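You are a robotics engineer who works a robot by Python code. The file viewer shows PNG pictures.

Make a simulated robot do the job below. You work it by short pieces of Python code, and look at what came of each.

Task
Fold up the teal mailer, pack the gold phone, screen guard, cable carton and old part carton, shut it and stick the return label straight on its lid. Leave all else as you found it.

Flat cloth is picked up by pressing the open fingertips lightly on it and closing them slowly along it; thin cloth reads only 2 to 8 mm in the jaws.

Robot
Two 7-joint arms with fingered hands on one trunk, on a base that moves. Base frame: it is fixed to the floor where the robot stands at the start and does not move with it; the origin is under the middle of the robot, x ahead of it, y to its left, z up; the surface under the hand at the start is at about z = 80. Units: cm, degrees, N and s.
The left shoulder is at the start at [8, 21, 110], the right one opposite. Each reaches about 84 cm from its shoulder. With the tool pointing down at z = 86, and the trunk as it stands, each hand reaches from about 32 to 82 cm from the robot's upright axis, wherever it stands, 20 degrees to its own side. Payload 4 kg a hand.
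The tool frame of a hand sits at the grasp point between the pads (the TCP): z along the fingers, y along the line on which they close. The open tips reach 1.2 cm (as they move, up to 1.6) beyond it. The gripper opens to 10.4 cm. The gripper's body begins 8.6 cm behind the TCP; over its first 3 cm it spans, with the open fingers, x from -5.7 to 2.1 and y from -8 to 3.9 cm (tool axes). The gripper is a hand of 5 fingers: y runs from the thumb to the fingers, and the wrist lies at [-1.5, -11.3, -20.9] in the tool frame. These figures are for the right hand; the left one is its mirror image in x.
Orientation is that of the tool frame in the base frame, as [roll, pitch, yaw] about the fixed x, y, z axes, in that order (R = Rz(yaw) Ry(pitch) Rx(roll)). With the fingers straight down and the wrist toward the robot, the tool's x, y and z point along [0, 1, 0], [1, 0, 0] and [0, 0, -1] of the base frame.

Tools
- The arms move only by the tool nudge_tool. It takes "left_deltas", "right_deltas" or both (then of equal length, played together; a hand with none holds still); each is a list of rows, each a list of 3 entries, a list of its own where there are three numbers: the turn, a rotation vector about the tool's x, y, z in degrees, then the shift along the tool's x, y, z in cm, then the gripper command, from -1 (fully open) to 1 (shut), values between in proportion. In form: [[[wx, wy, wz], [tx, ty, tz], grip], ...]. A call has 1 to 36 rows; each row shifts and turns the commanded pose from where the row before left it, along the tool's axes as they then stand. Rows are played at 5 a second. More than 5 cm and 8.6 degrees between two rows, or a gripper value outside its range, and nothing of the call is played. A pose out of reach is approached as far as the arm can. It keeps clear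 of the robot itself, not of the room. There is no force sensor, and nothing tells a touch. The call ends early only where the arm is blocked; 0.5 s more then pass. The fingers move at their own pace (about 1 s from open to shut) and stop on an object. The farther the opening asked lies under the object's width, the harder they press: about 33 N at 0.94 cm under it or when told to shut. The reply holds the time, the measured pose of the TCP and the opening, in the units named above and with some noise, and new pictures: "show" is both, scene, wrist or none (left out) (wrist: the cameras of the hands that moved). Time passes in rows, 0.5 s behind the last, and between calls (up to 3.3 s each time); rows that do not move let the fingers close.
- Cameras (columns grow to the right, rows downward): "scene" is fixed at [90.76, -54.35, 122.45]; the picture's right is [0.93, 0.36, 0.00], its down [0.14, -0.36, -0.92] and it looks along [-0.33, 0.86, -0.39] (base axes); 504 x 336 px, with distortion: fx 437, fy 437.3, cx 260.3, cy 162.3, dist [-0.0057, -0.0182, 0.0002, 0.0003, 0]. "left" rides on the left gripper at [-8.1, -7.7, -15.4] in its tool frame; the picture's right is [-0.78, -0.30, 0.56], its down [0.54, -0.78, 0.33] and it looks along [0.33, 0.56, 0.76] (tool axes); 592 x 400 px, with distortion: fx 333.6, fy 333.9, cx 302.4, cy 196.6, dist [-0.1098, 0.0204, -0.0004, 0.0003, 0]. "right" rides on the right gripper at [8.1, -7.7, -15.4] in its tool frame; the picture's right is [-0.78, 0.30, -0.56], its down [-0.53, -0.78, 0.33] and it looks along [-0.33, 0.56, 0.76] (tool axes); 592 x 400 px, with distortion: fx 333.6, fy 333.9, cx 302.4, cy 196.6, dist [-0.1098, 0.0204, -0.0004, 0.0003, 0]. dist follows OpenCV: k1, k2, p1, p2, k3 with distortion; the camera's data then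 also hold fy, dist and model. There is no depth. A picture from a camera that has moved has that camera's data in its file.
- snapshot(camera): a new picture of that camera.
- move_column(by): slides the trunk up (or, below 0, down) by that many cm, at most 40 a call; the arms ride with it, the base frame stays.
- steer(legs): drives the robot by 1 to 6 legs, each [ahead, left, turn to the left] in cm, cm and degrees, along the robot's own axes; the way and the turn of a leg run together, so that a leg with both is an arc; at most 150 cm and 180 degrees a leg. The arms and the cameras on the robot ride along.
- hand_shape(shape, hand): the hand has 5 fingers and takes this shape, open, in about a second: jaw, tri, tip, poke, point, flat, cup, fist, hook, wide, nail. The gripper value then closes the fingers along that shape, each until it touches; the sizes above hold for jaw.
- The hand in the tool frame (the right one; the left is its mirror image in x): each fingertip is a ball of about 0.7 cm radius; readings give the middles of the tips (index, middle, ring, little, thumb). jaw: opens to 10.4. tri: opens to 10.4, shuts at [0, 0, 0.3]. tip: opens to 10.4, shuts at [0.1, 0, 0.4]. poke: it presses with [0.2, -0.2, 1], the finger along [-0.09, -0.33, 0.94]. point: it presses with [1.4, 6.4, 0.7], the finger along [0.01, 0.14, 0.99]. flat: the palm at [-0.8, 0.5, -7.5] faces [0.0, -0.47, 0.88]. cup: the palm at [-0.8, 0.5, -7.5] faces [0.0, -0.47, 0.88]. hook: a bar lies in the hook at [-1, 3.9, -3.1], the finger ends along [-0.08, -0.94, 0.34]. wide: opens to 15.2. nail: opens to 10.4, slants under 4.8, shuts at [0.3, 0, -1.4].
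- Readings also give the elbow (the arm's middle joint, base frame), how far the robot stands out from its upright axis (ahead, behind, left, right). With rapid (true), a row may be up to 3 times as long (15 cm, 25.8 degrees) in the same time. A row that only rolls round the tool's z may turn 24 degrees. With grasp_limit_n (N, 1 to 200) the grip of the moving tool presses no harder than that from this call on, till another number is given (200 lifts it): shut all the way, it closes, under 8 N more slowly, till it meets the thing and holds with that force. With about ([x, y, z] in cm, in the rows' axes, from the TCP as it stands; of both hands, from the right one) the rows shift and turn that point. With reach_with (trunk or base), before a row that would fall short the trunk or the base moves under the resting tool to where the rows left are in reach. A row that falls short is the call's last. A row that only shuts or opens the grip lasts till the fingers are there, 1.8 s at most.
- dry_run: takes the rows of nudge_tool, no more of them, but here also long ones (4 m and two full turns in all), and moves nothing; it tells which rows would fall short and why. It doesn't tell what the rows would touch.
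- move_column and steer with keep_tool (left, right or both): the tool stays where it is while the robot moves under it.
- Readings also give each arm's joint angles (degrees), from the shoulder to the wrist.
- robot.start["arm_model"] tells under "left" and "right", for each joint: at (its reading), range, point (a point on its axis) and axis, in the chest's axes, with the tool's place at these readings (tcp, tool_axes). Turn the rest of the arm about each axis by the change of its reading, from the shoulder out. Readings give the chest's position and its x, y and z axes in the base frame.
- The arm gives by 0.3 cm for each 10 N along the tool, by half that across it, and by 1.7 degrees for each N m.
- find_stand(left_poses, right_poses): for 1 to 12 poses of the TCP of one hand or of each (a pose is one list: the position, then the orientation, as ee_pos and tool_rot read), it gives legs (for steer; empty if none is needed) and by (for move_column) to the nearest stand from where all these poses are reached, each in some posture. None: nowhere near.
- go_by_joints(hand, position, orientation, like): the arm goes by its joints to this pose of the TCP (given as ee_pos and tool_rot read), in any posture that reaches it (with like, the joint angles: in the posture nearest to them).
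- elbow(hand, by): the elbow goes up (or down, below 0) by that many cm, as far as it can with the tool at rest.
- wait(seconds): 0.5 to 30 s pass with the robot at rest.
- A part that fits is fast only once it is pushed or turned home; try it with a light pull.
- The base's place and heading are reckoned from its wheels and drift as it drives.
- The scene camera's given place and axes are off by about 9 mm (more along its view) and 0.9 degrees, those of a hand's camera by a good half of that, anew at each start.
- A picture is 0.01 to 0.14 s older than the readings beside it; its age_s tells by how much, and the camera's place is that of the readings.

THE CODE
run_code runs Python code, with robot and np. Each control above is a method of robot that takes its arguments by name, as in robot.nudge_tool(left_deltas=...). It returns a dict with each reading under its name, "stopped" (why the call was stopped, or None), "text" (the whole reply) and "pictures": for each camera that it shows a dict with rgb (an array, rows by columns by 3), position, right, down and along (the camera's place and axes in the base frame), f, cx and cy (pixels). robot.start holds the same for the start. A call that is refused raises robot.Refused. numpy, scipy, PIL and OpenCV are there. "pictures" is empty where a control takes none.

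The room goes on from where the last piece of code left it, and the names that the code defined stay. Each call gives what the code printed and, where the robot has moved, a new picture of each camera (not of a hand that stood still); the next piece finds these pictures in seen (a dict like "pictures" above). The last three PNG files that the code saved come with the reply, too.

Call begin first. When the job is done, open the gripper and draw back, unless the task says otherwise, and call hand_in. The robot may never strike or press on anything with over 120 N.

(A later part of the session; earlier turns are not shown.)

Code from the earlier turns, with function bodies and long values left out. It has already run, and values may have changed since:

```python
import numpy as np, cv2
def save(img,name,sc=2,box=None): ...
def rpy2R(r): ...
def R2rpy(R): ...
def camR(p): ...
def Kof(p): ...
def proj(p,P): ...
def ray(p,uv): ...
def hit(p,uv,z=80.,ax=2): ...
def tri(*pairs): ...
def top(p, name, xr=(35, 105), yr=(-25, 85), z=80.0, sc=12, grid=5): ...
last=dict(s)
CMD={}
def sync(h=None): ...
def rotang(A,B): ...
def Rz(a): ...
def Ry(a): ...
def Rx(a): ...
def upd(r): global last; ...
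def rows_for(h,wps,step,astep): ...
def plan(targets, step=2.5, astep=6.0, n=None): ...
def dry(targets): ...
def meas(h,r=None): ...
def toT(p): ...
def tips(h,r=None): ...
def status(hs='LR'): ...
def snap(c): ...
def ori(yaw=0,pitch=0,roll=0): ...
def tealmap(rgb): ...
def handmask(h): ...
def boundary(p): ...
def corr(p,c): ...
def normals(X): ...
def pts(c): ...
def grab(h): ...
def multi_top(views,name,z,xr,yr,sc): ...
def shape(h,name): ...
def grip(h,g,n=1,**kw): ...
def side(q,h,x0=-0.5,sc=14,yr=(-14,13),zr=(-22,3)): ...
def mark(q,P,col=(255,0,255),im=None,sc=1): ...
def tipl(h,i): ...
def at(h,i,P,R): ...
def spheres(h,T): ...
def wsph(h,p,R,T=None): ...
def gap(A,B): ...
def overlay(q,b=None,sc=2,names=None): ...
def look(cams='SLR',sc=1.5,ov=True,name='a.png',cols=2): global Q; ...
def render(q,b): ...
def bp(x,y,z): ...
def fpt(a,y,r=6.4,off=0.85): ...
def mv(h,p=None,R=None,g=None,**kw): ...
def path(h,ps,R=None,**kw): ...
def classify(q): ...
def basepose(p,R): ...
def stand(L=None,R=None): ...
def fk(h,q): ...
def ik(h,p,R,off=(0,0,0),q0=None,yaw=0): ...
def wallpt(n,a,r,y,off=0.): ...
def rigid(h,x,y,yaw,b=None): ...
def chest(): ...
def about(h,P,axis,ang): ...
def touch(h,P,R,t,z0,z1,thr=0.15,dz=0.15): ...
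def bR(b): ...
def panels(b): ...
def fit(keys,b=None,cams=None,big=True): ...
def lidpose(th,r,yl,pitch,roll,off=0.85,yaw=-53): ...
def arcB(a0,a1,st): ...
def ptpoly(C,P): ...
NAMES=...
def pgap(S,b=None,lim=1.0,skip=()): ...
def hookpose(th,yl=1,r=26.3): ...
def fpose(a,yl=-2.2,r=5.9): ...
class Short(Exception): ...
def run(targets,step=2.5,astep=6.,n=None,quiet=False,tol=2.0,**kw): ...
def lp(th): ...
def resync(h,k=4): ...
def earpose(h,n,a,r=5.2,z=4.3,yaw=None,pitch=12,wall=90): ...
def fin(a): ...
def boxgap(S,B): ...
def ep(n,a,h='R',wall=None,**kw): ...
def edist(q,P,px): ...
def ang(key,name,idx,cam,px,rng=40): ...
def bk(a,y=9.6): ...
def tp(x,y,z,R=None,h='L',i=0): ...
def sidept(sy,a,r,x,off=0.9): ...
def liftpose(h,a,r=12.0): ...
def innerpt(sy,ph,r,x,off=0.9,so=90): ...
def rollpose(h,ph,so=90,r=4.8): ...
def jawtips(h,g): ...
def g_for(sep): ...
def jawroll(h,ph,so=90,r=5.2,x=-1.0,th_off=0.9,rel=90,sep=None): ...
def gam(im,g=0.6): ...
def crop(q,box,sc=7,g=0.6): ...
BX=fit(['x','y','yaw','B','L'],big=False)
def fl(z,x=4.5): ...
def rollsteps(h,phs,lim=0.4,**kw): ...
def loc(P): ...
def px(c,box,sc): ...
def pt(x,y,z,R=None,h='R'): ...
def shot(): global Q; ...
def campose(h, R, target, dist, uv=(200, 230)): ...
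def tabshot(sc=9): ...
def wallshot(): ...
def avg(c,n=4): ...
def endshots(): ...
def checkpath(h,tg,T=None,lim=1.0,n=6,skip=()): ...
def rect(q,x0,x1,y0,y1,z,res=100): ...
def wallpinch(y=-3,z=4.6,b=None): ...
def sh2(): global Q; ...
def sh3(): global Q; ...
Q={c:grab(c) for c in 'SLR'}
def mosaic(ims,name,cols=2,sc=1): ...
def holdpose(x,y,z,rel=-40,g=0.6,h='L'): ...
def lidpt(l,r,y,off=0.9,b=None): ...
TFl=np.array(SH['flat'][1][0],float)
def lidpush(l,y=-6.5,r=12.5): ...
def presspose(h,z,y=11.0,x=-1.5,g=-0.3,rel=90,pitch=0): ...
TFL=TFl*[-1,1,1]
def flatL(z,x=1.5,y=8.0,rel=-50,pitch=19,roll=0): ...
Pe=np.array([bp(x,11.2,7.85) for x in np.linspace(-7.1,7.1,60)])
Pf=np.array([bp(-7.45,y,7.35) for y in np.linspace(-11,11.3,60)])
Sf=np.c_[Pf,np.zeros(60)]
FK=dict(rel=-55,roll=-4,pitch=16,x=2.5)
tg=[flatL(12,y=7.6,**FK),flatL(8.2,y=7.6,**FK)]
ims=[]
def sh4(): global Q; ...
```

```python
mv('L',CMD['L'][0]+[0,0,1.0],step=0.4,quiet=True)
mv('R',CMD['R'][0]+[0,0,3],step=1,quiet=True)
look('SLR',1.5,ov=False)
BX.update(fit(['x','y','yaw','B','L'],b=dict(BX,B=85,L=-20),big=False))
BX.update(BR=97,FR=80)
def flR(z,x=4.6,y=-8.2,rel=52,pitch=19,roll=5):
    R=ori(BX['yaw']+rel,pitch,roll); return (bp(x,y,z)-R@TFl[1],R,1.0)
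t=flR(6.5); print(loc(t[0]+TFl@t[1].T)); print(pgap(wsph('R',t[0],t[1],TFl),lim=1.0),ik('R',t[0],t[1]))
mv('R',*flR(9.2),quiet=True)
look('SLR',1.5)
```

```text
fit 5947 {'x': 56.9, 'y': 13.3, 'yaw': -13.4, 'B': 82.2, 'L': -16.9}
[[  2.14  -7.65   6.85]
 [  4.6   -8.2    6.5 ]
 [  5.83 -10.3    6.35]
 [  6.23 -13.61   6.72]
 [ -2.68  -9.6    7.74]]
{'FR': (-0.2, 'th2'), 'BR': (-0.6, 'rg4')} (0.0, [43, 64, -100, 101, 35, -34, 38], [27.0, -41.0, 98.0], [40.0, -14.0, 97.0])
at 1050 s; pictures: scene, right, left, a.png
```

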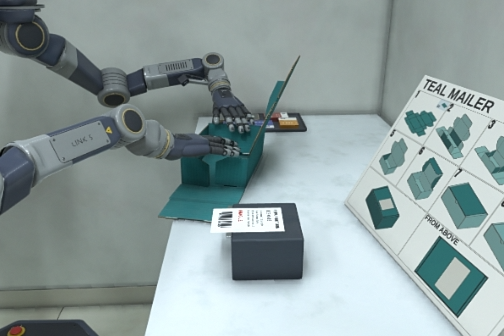

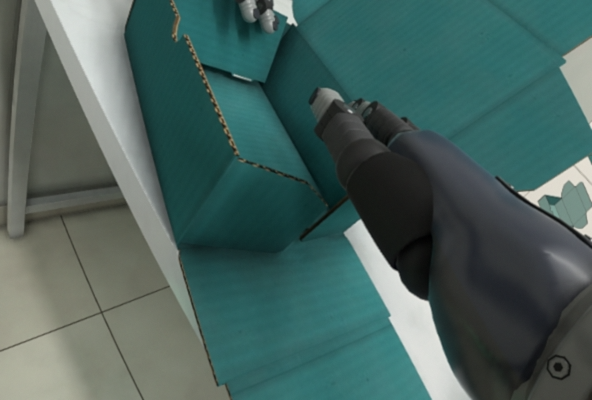

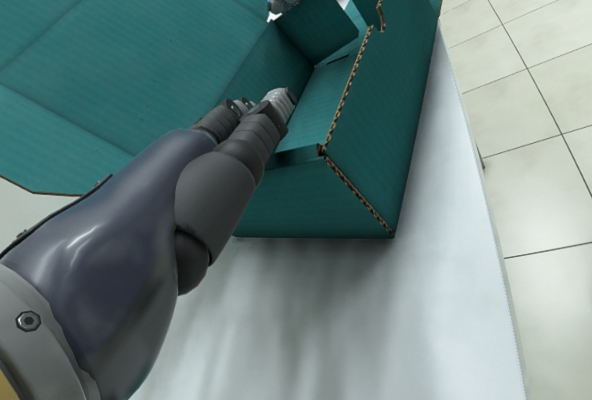

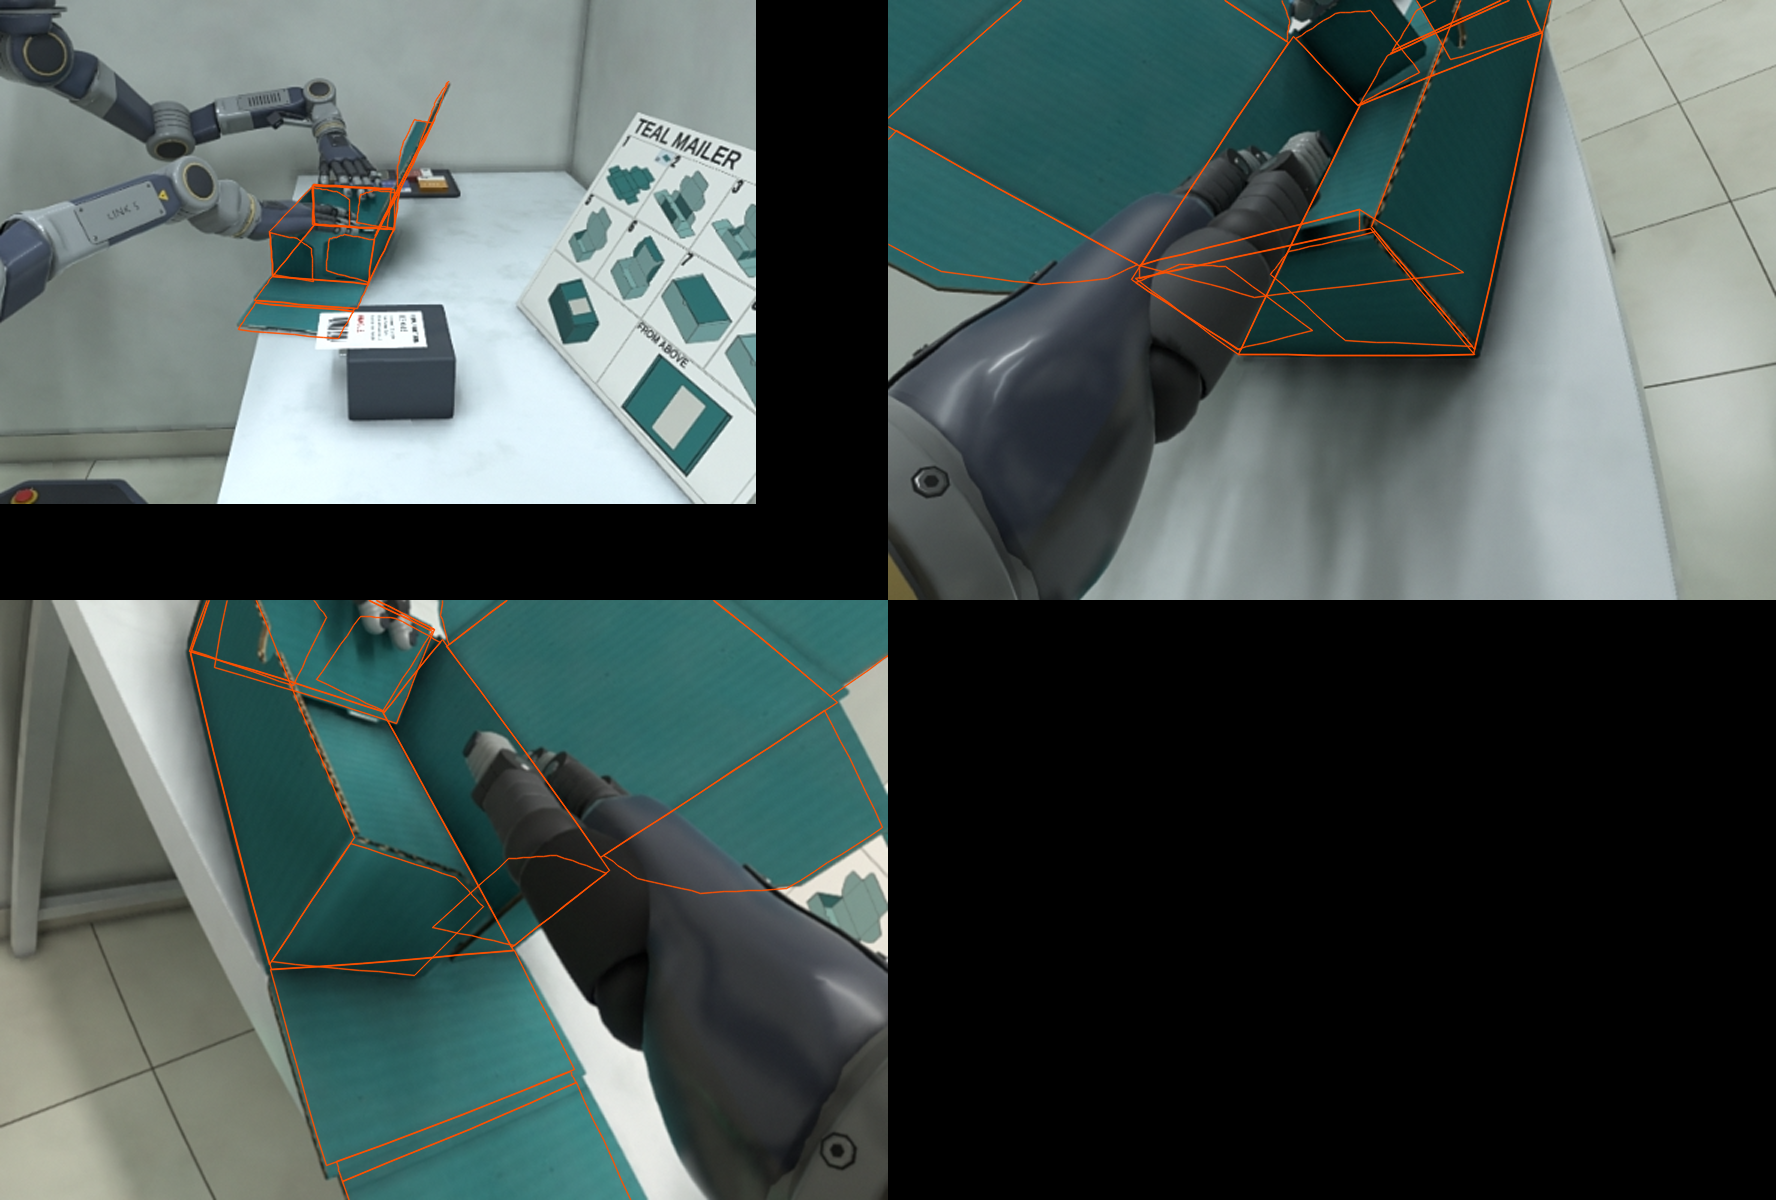

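```python
look('SLR',sc=1.6,ov=False)
```

```text
at 1050 s; pictures: a.png
```

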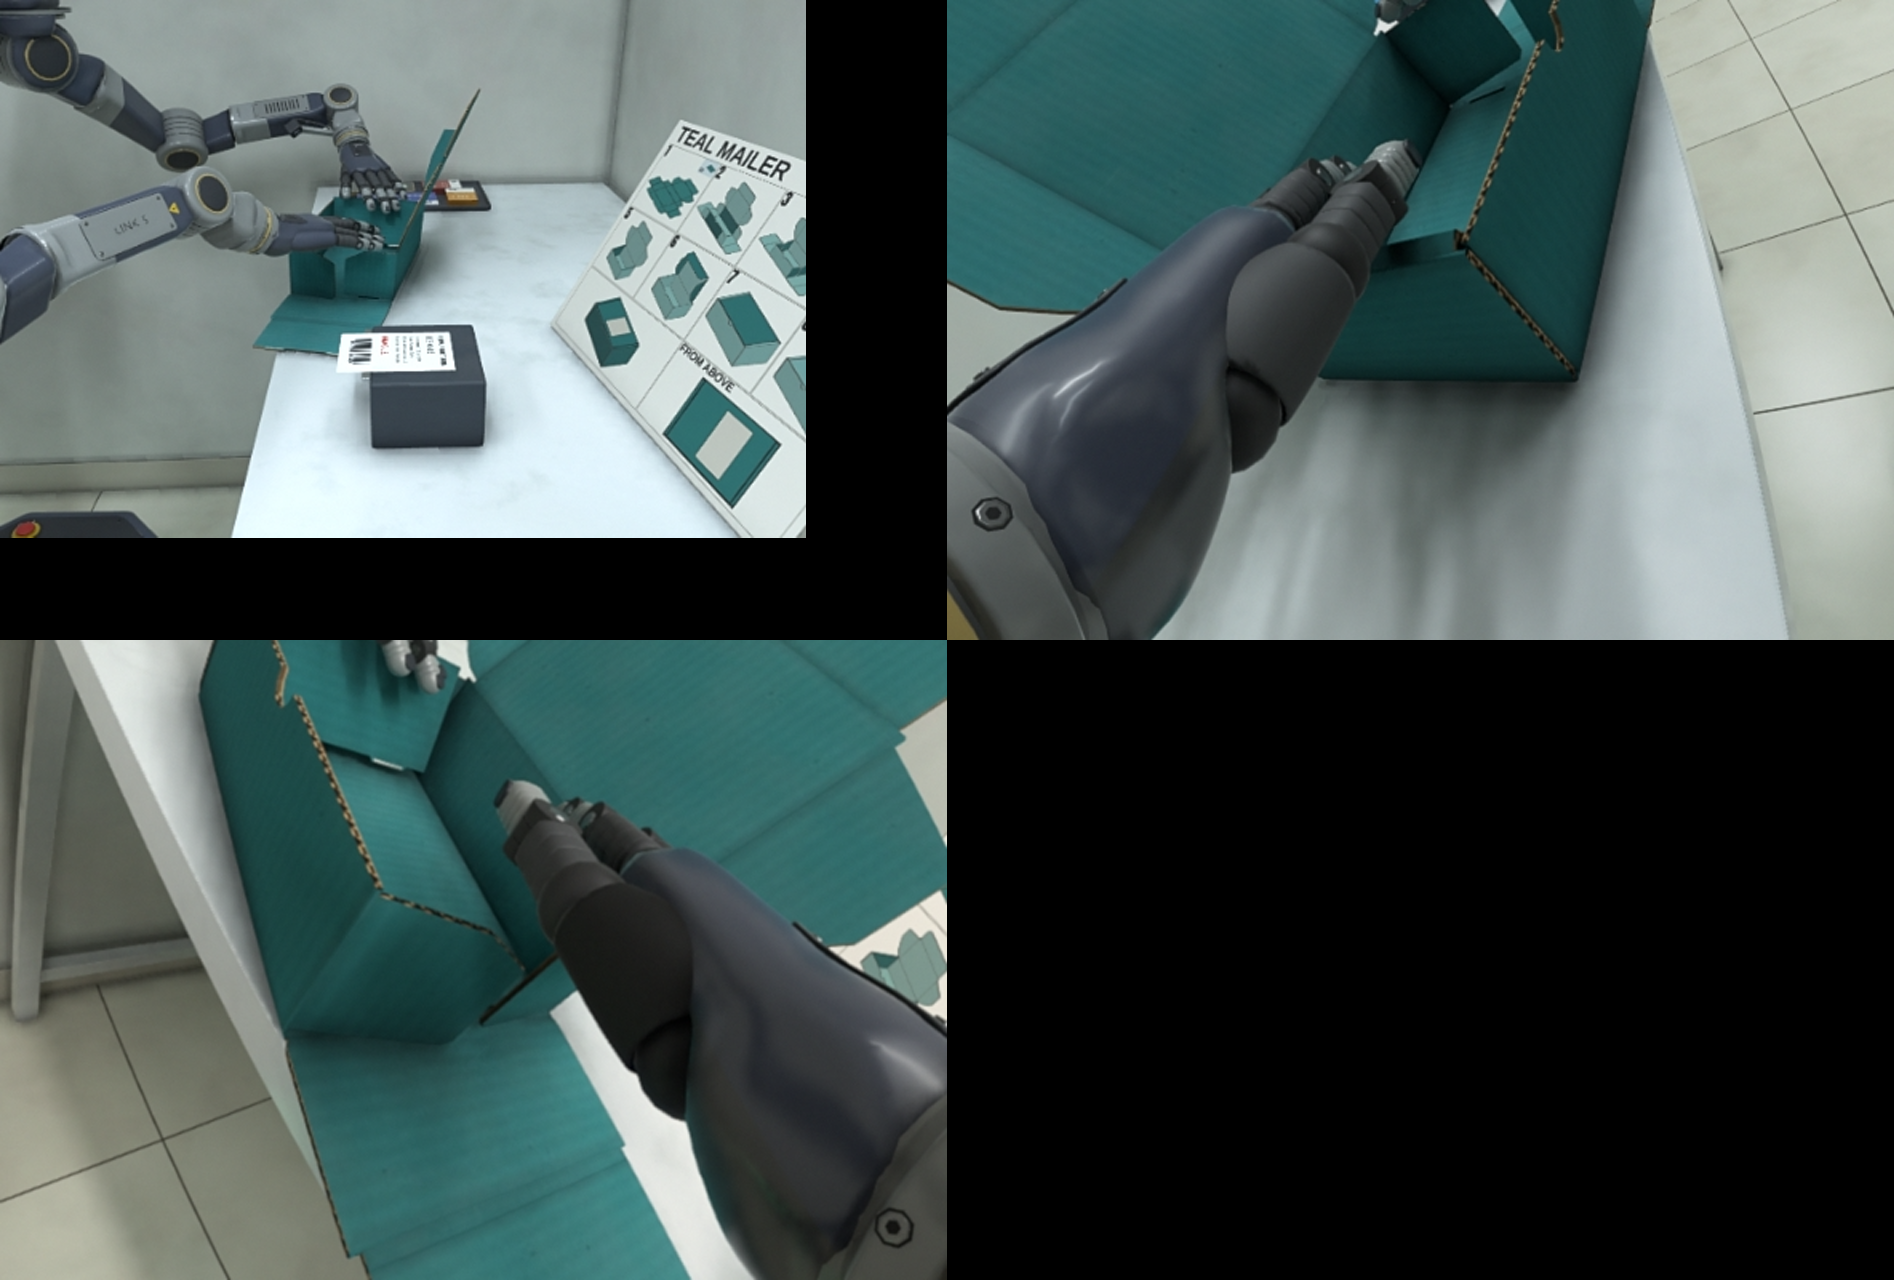

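```python
ims=[]
for z,x in((7.6,4.6),(6.9,4.3),(6.4,4.0)):
    p,R,g=flR(z,x=x); mv('R',p,R,g,step=0.6,quiet=True)
    print(z,np.round((meas('R')[0]-CMD['R'][0]),2),'aerr %.1f'%rotang(meas('R')[1],CMD['R'][1]))
    sh4()
mosaic(ims,'a.png',cols=3)
b=fit(['B','L'],big=False)
```

```text
7.6 [-0.07 -0.02 -0.1 ] aerr 0.9
6.9 [-0.08 -0.12 -0.12] aerr 0.7
6.4 [-0.14 -0.08  0.16] aerr 1.0
fit 4768 {'B': 88.2, 'L': -19.5}
at 1053 s; pictures: scene, right, left, a.png
```

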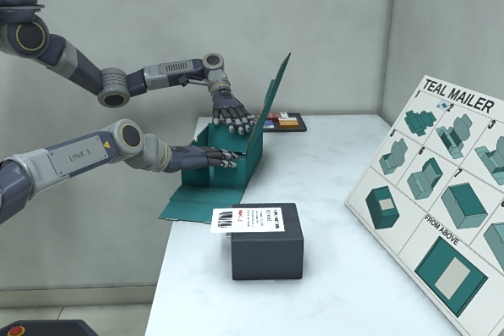

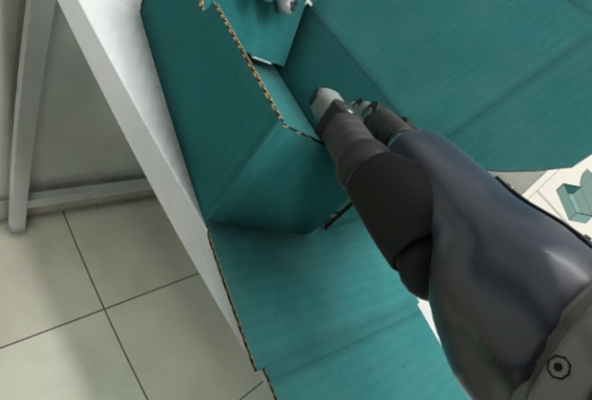

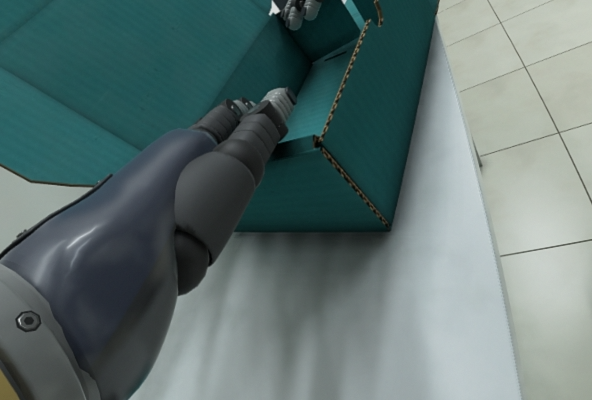

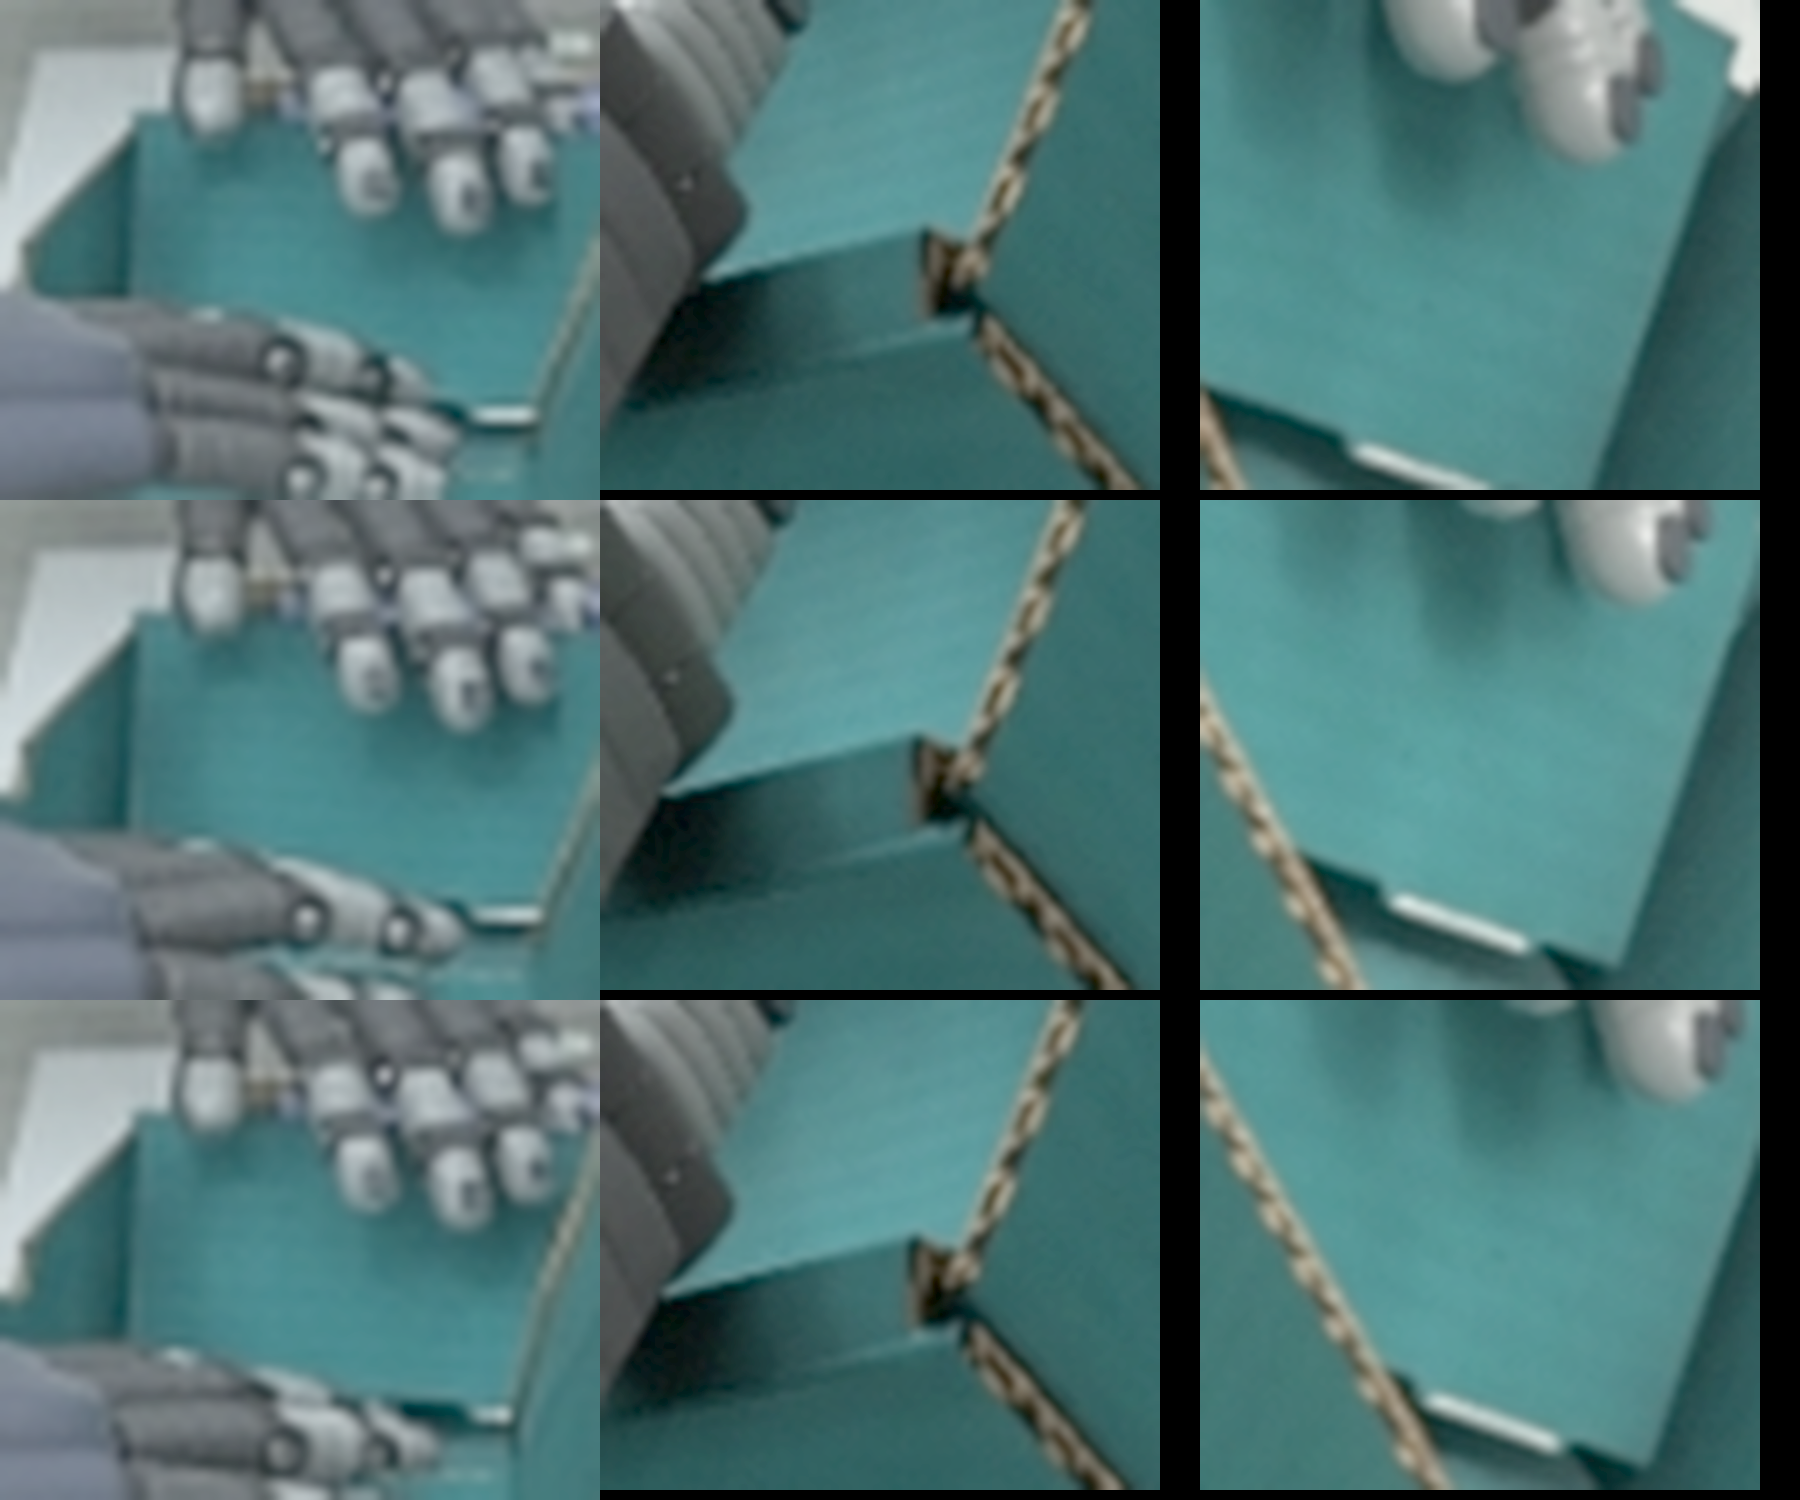

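```python
ims=[]
p,R,g=flR(6.15,x=3.9); mv('R',p,R,g,step=0.6,quiet=True)
print(np.round((meas('R')[0]-CMD['R'][0]),2),'aerr %.1f'%rotang(meas('R')[1],CMD['R'][1]))
for z in (6.6,6.2,5.8):
    p,R,g=flatL(z,y=7.25,**FK); mv('L',p,R,g,step=0.3,quiet=True)
    print(z,np.round((meas('L')[0]-CMD['L'][0]),2),'aerr %.1f'%rotang(meas('L')[1],CMD['L'][1]))
    sh4()
mosaic(ims,'a.png',cols=3)
b=fit(['B','L'],big=False)
```

```text
[-0.18 -0.    0.16] aerr 1.0
6.6 [ 0.02 -0.36  0.35] aerr 0.6
6.2 [ 0.18 -0.27  0.64] aerr 1.3
5.8 [ 0.26 -0.52  0.89] aerr 1.8
fit 3921 {'B': 89.3, 'L': -17.0}
at 1056 s; pictures: scene, right, left, a.png
```

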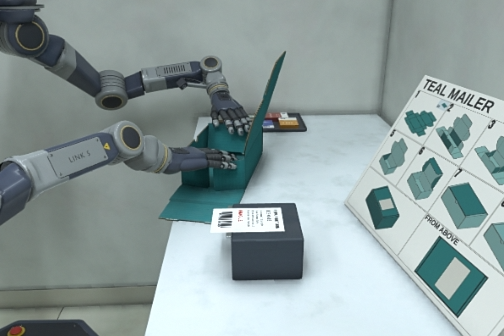

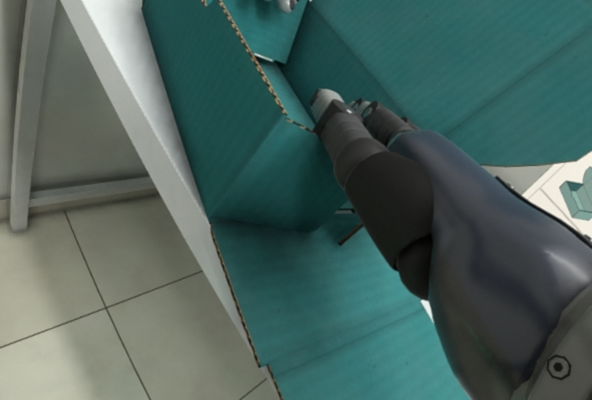

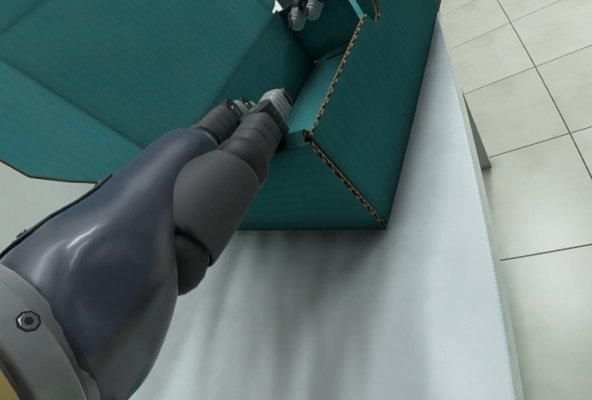

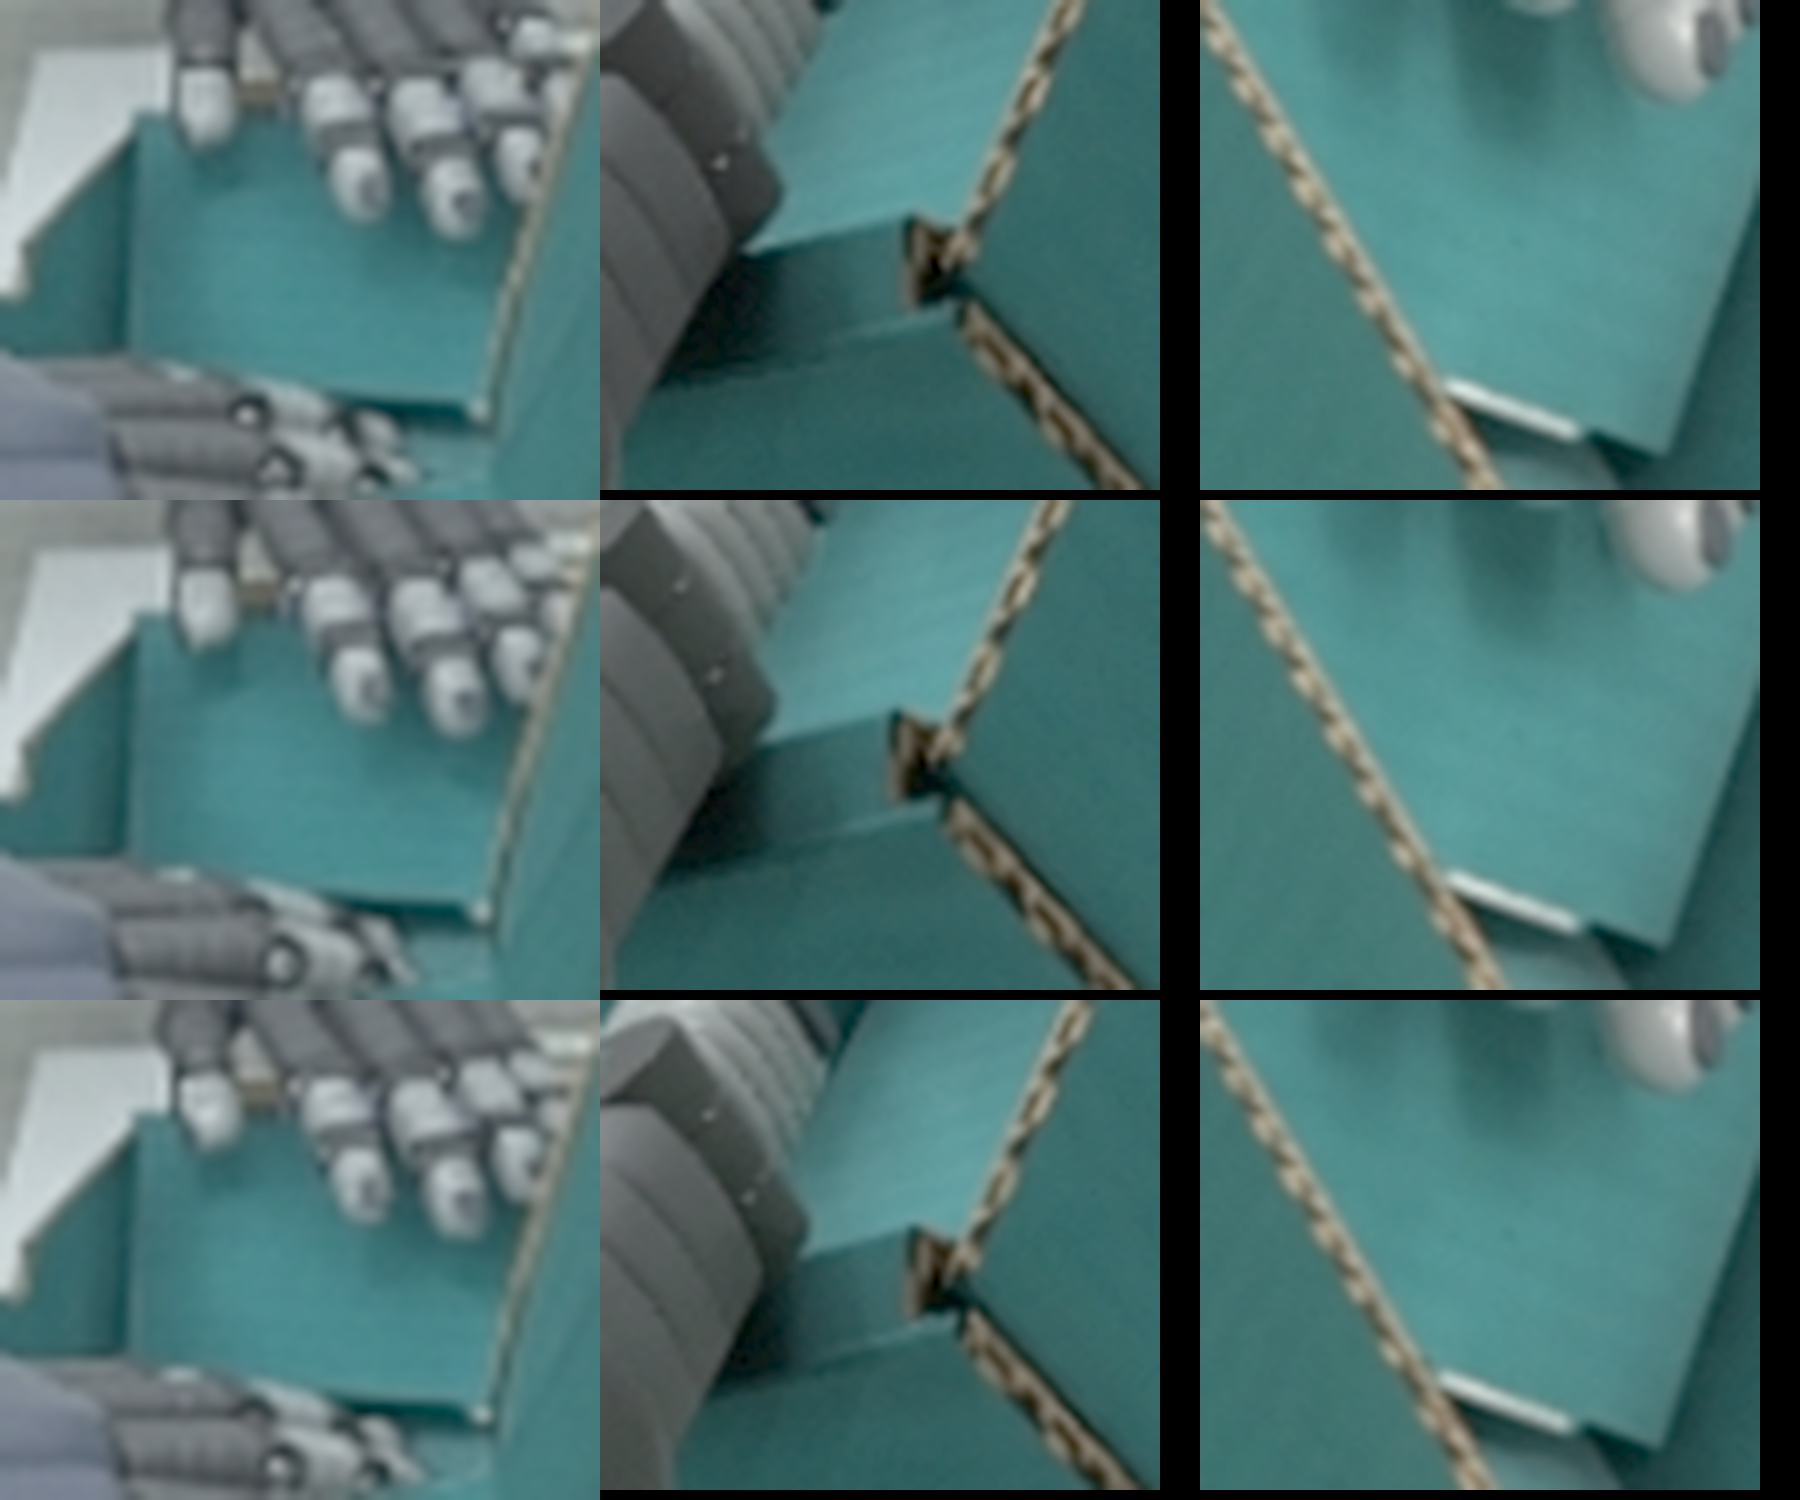

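```python
BX['B']=89.3
q=avg('L',5); qr=avg('R',5); qs=avg('S',5)
u=proj(q,bp(-7.2,11.2,7.8))[0].astype(int); box=(u[0]-22,u[1]-18,u[0]+22,u[1]+22); sc=20
im=crop(q,box,sc).copy(); print(box)
im2=im.copy()
def dr(im,q,P,box,sc,col,t=1):
    U=(proj(q,np.array(P))-np.array(box[:2])+.5)*sc
    cv2.polylines(im,[U.astype(np.int32)],False,col,t)
for tilt,col in((0,(255,0,0)),(15,(255,255,0)),(30,(255,255,255))):
    t=np.radians(tilt)
    dr(im2,q,[bp(-7.1,11.65,7.55),bp(-7.1,11.65-1.0*np.cos(t),7.55+1.0*np.sin(t))],box,sc,col)
dr(im2,q,[bp(-7.47,11.65,7.55),bp(-7.47,11.65,4)],box,sc,(0,0,255))
dr(im2,q,[bp(-7.47,11.25,7.4),bp(-7.47,5,7.4)],box,sc,(0,0,255))
mosaic([im,im2,crop(qr,(240,35,290,75),18),crop(qs,(200,135,255,165),16)],'a.png')
```

```text
(np.int64(277), np.int64(114), np.int64(321), np.int64(154))
at 1056 s; pictures: a.png
```

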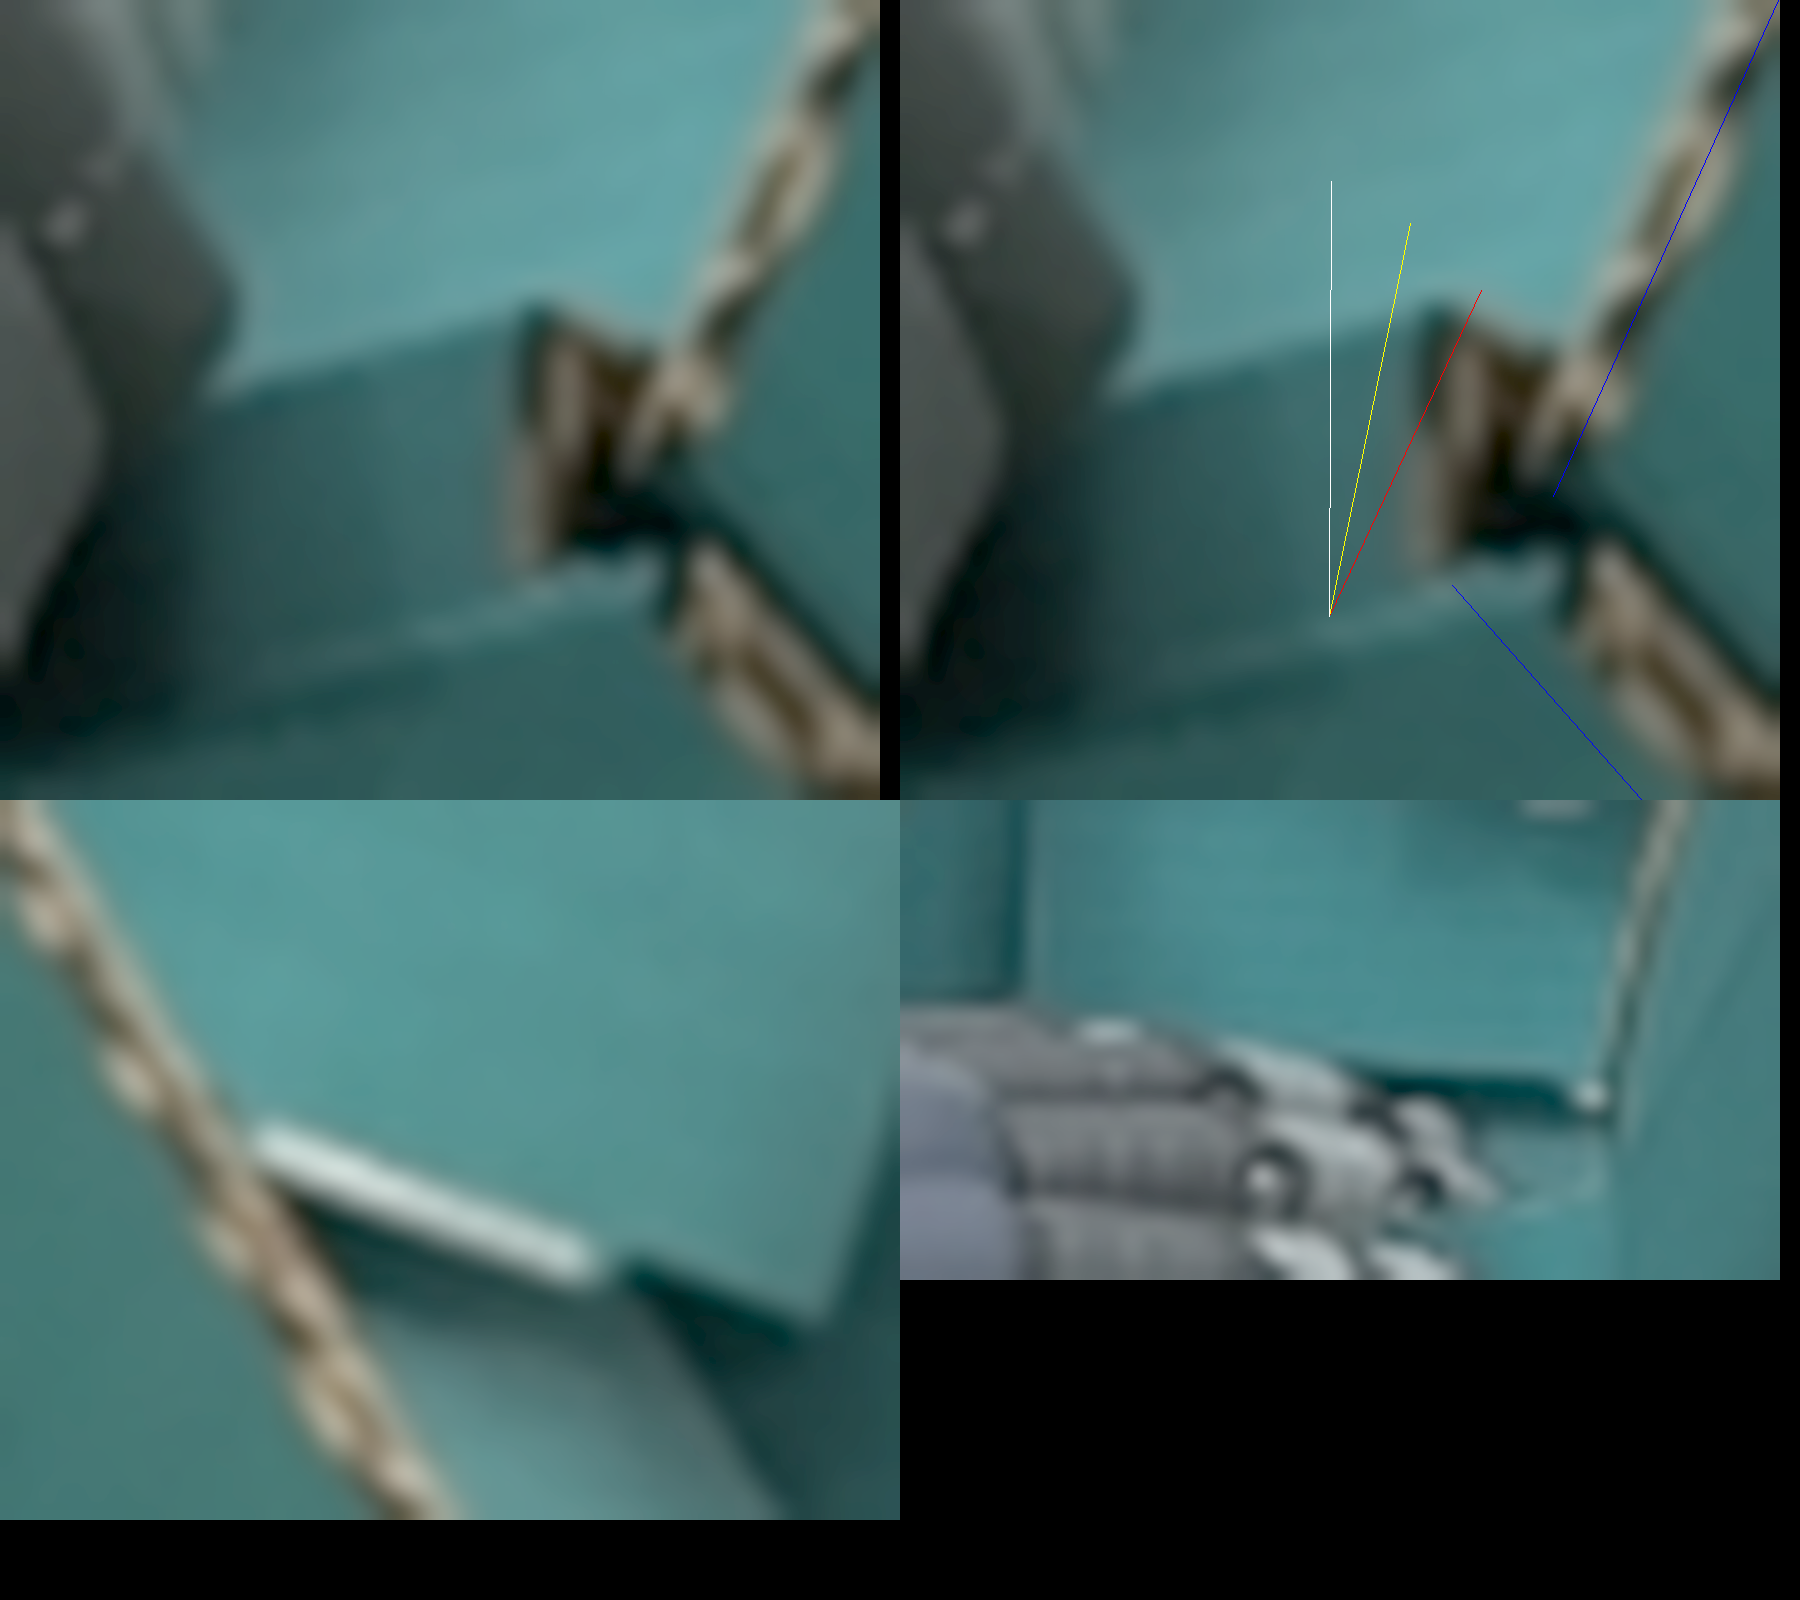

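```python
Q={'L':q,'R':qr,'S':qs}
b=fit(['x','y','yaw','B','L'],big=False); BX.update(b)
print(loc(tips('L')))
print(last['left_fingertips'])
print(NAMES)
print(last.keys())
mosaic([crop(qs,(190,85,265,165),12),crop(q,(150,60,400,260),4)],'a.png')
```

```text
fit 3601 {'x': 56.8, 'y': 13.4, 'yaw': -12.9, 'B': 89.6, 'L': -17.8}
[[ 0.27  6.3   7.15]
 [ 2.63  6.51  6.88]
 [ 4.16  8.46  7.21]
 [ 4.65 11.82  7.26]
 [-4.4   8.4   8.24]]
[[-1.21, 9.54, -2.5], [0.89, 10.56, -1.99], [3.22, 9.93, -2.64], [5.47, 7.54, -3.52], [-4.01, 5.7, -4.7]]
['cam', 'brk', 'fl1', 'fl2', 'wr', 'tb1', 'tb2', 'palm', 'palm', 'palm', 'palm', 'palm', 'palm', 'palm', 'palm', 'palm', 'ix0', 'ix1', 'ix2', 'ix3', 'ix4', 'ix5', 'md0', 'md1', 'md2', 'md3', 'md4', 'md5', 'rg0', 'rg1', 'rg2', 'rg3', 'rg4', 'rg5', 'lt0', 'lt1', 'lt2', 'lt3', 'lt4', 'lt5', 'th0', 'th1', 'th2', 'th3', 'th4', 'th5']
dict_keys(['stopped', 'text', 'clock', 'left_ee_pos', 'left_tool_rot', 'left_opening', 'left_shape', 'left_fingertips', 'left_joint angles', 'left_elbow', 'right_ee_pos', 'right_tool_rot', 'right_opening', 'right_shape', 'right_fingertips', 'right_joint angles', 'right_elbow', "left joints allow a turn about the tool's z of", 'trunk travel left (down, up)', 'robot x, y, heading', 'stands out', 'chest position', 'chest axes', 'pictures'])
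at 1056 s; pictures: a.png
```

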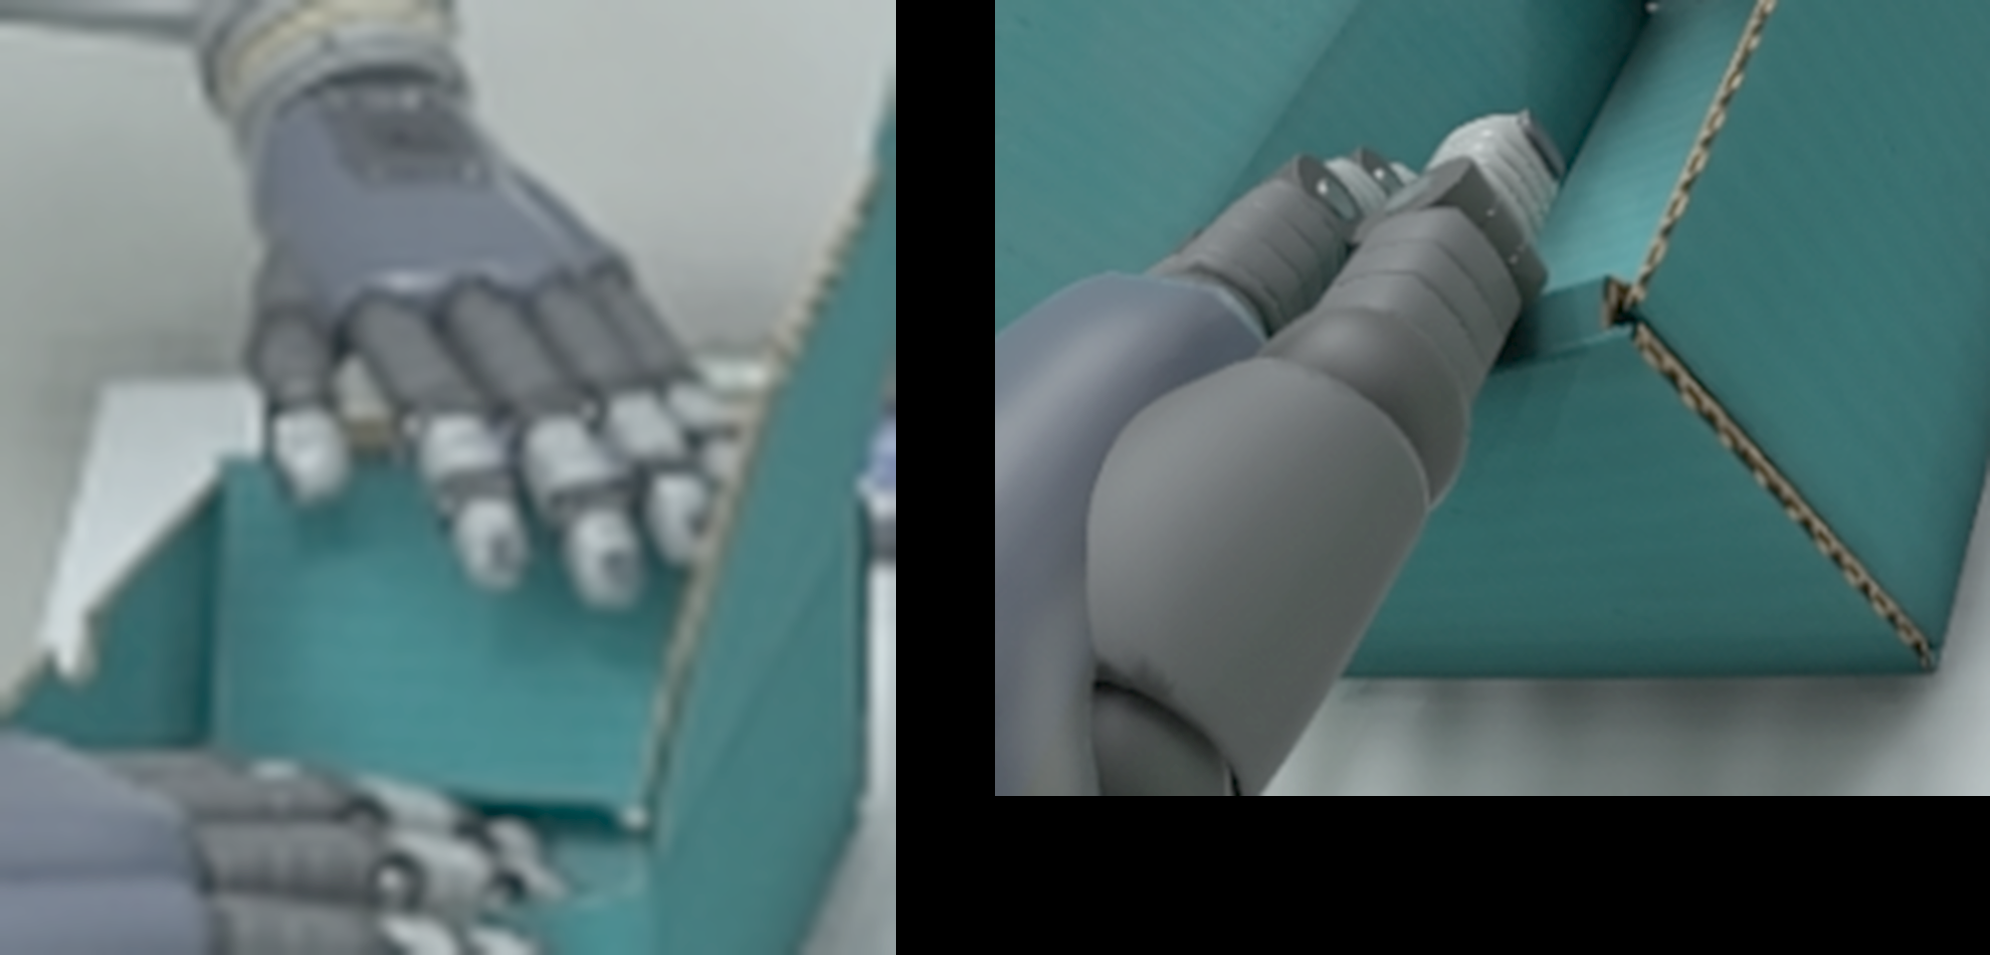

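```python
ims=[]
def spshot():
    q=avg('L',3); u=proj(q,bp(-7.1,11.2,7.7))[0].astype(int); box=(u[0]-20,u[1]-20,u[0]+24,u[1]+20); im=crop(q,box,14).copy()
    for tilt,col in((0,(255,0,0)),(15,(255,255,0)),(30,(255,255,255)),(45,(0,255,0))):
        t=np.radians(tilt); dr(im,q,[bp(-6.6,11.65,7.55),bp(-6.6,11.65-0.7*np.cos(t),7.55+0.7*np.sin(t))],box,14,col)
    ims.append(im); return q
spshot()
for z in (6.6,7.1,7.4,7.8,8.5):
    p,R,g=flatL(z,y=7.25,**FK); mv('L',p,R,g,step=0.3,quiet=True)
    print(z,np.round((meas('L')[0]-CMD['L'][0]),2),'aerr %.1f'%rotang(meas('L')[1],CMD['L'][1]),np.round(loc(tips('L'))[:,2],2))
    spshot()
mosaic(ims,'a.png',cols=3)
```

```text
6.6 [ 0.2  -0.41  0.44] aerr 1.2 [7.4  7.1  6.83 7.95 8.53]
7.1 [ 0.1  -0.38  0.22] aerr 1.1 [7.63 7.31 6.97 7.58 8.8 ]
7.4 [ 0.06 -0.2   0.16] aerr 0.7 [7.83 7.49 7.14 7.75 9.04]
7.8 [-0.1  -0.19 -0.03] aerr 0.6 [8.03 7.68 7.56 8.12 9.26]
8.5 [-0.   -0.24  0.03] aerr 0.6 [ 8.77  8.43  8.62  8.87 10.01]
at 1061 s; pictures: scene, left, a.png
```

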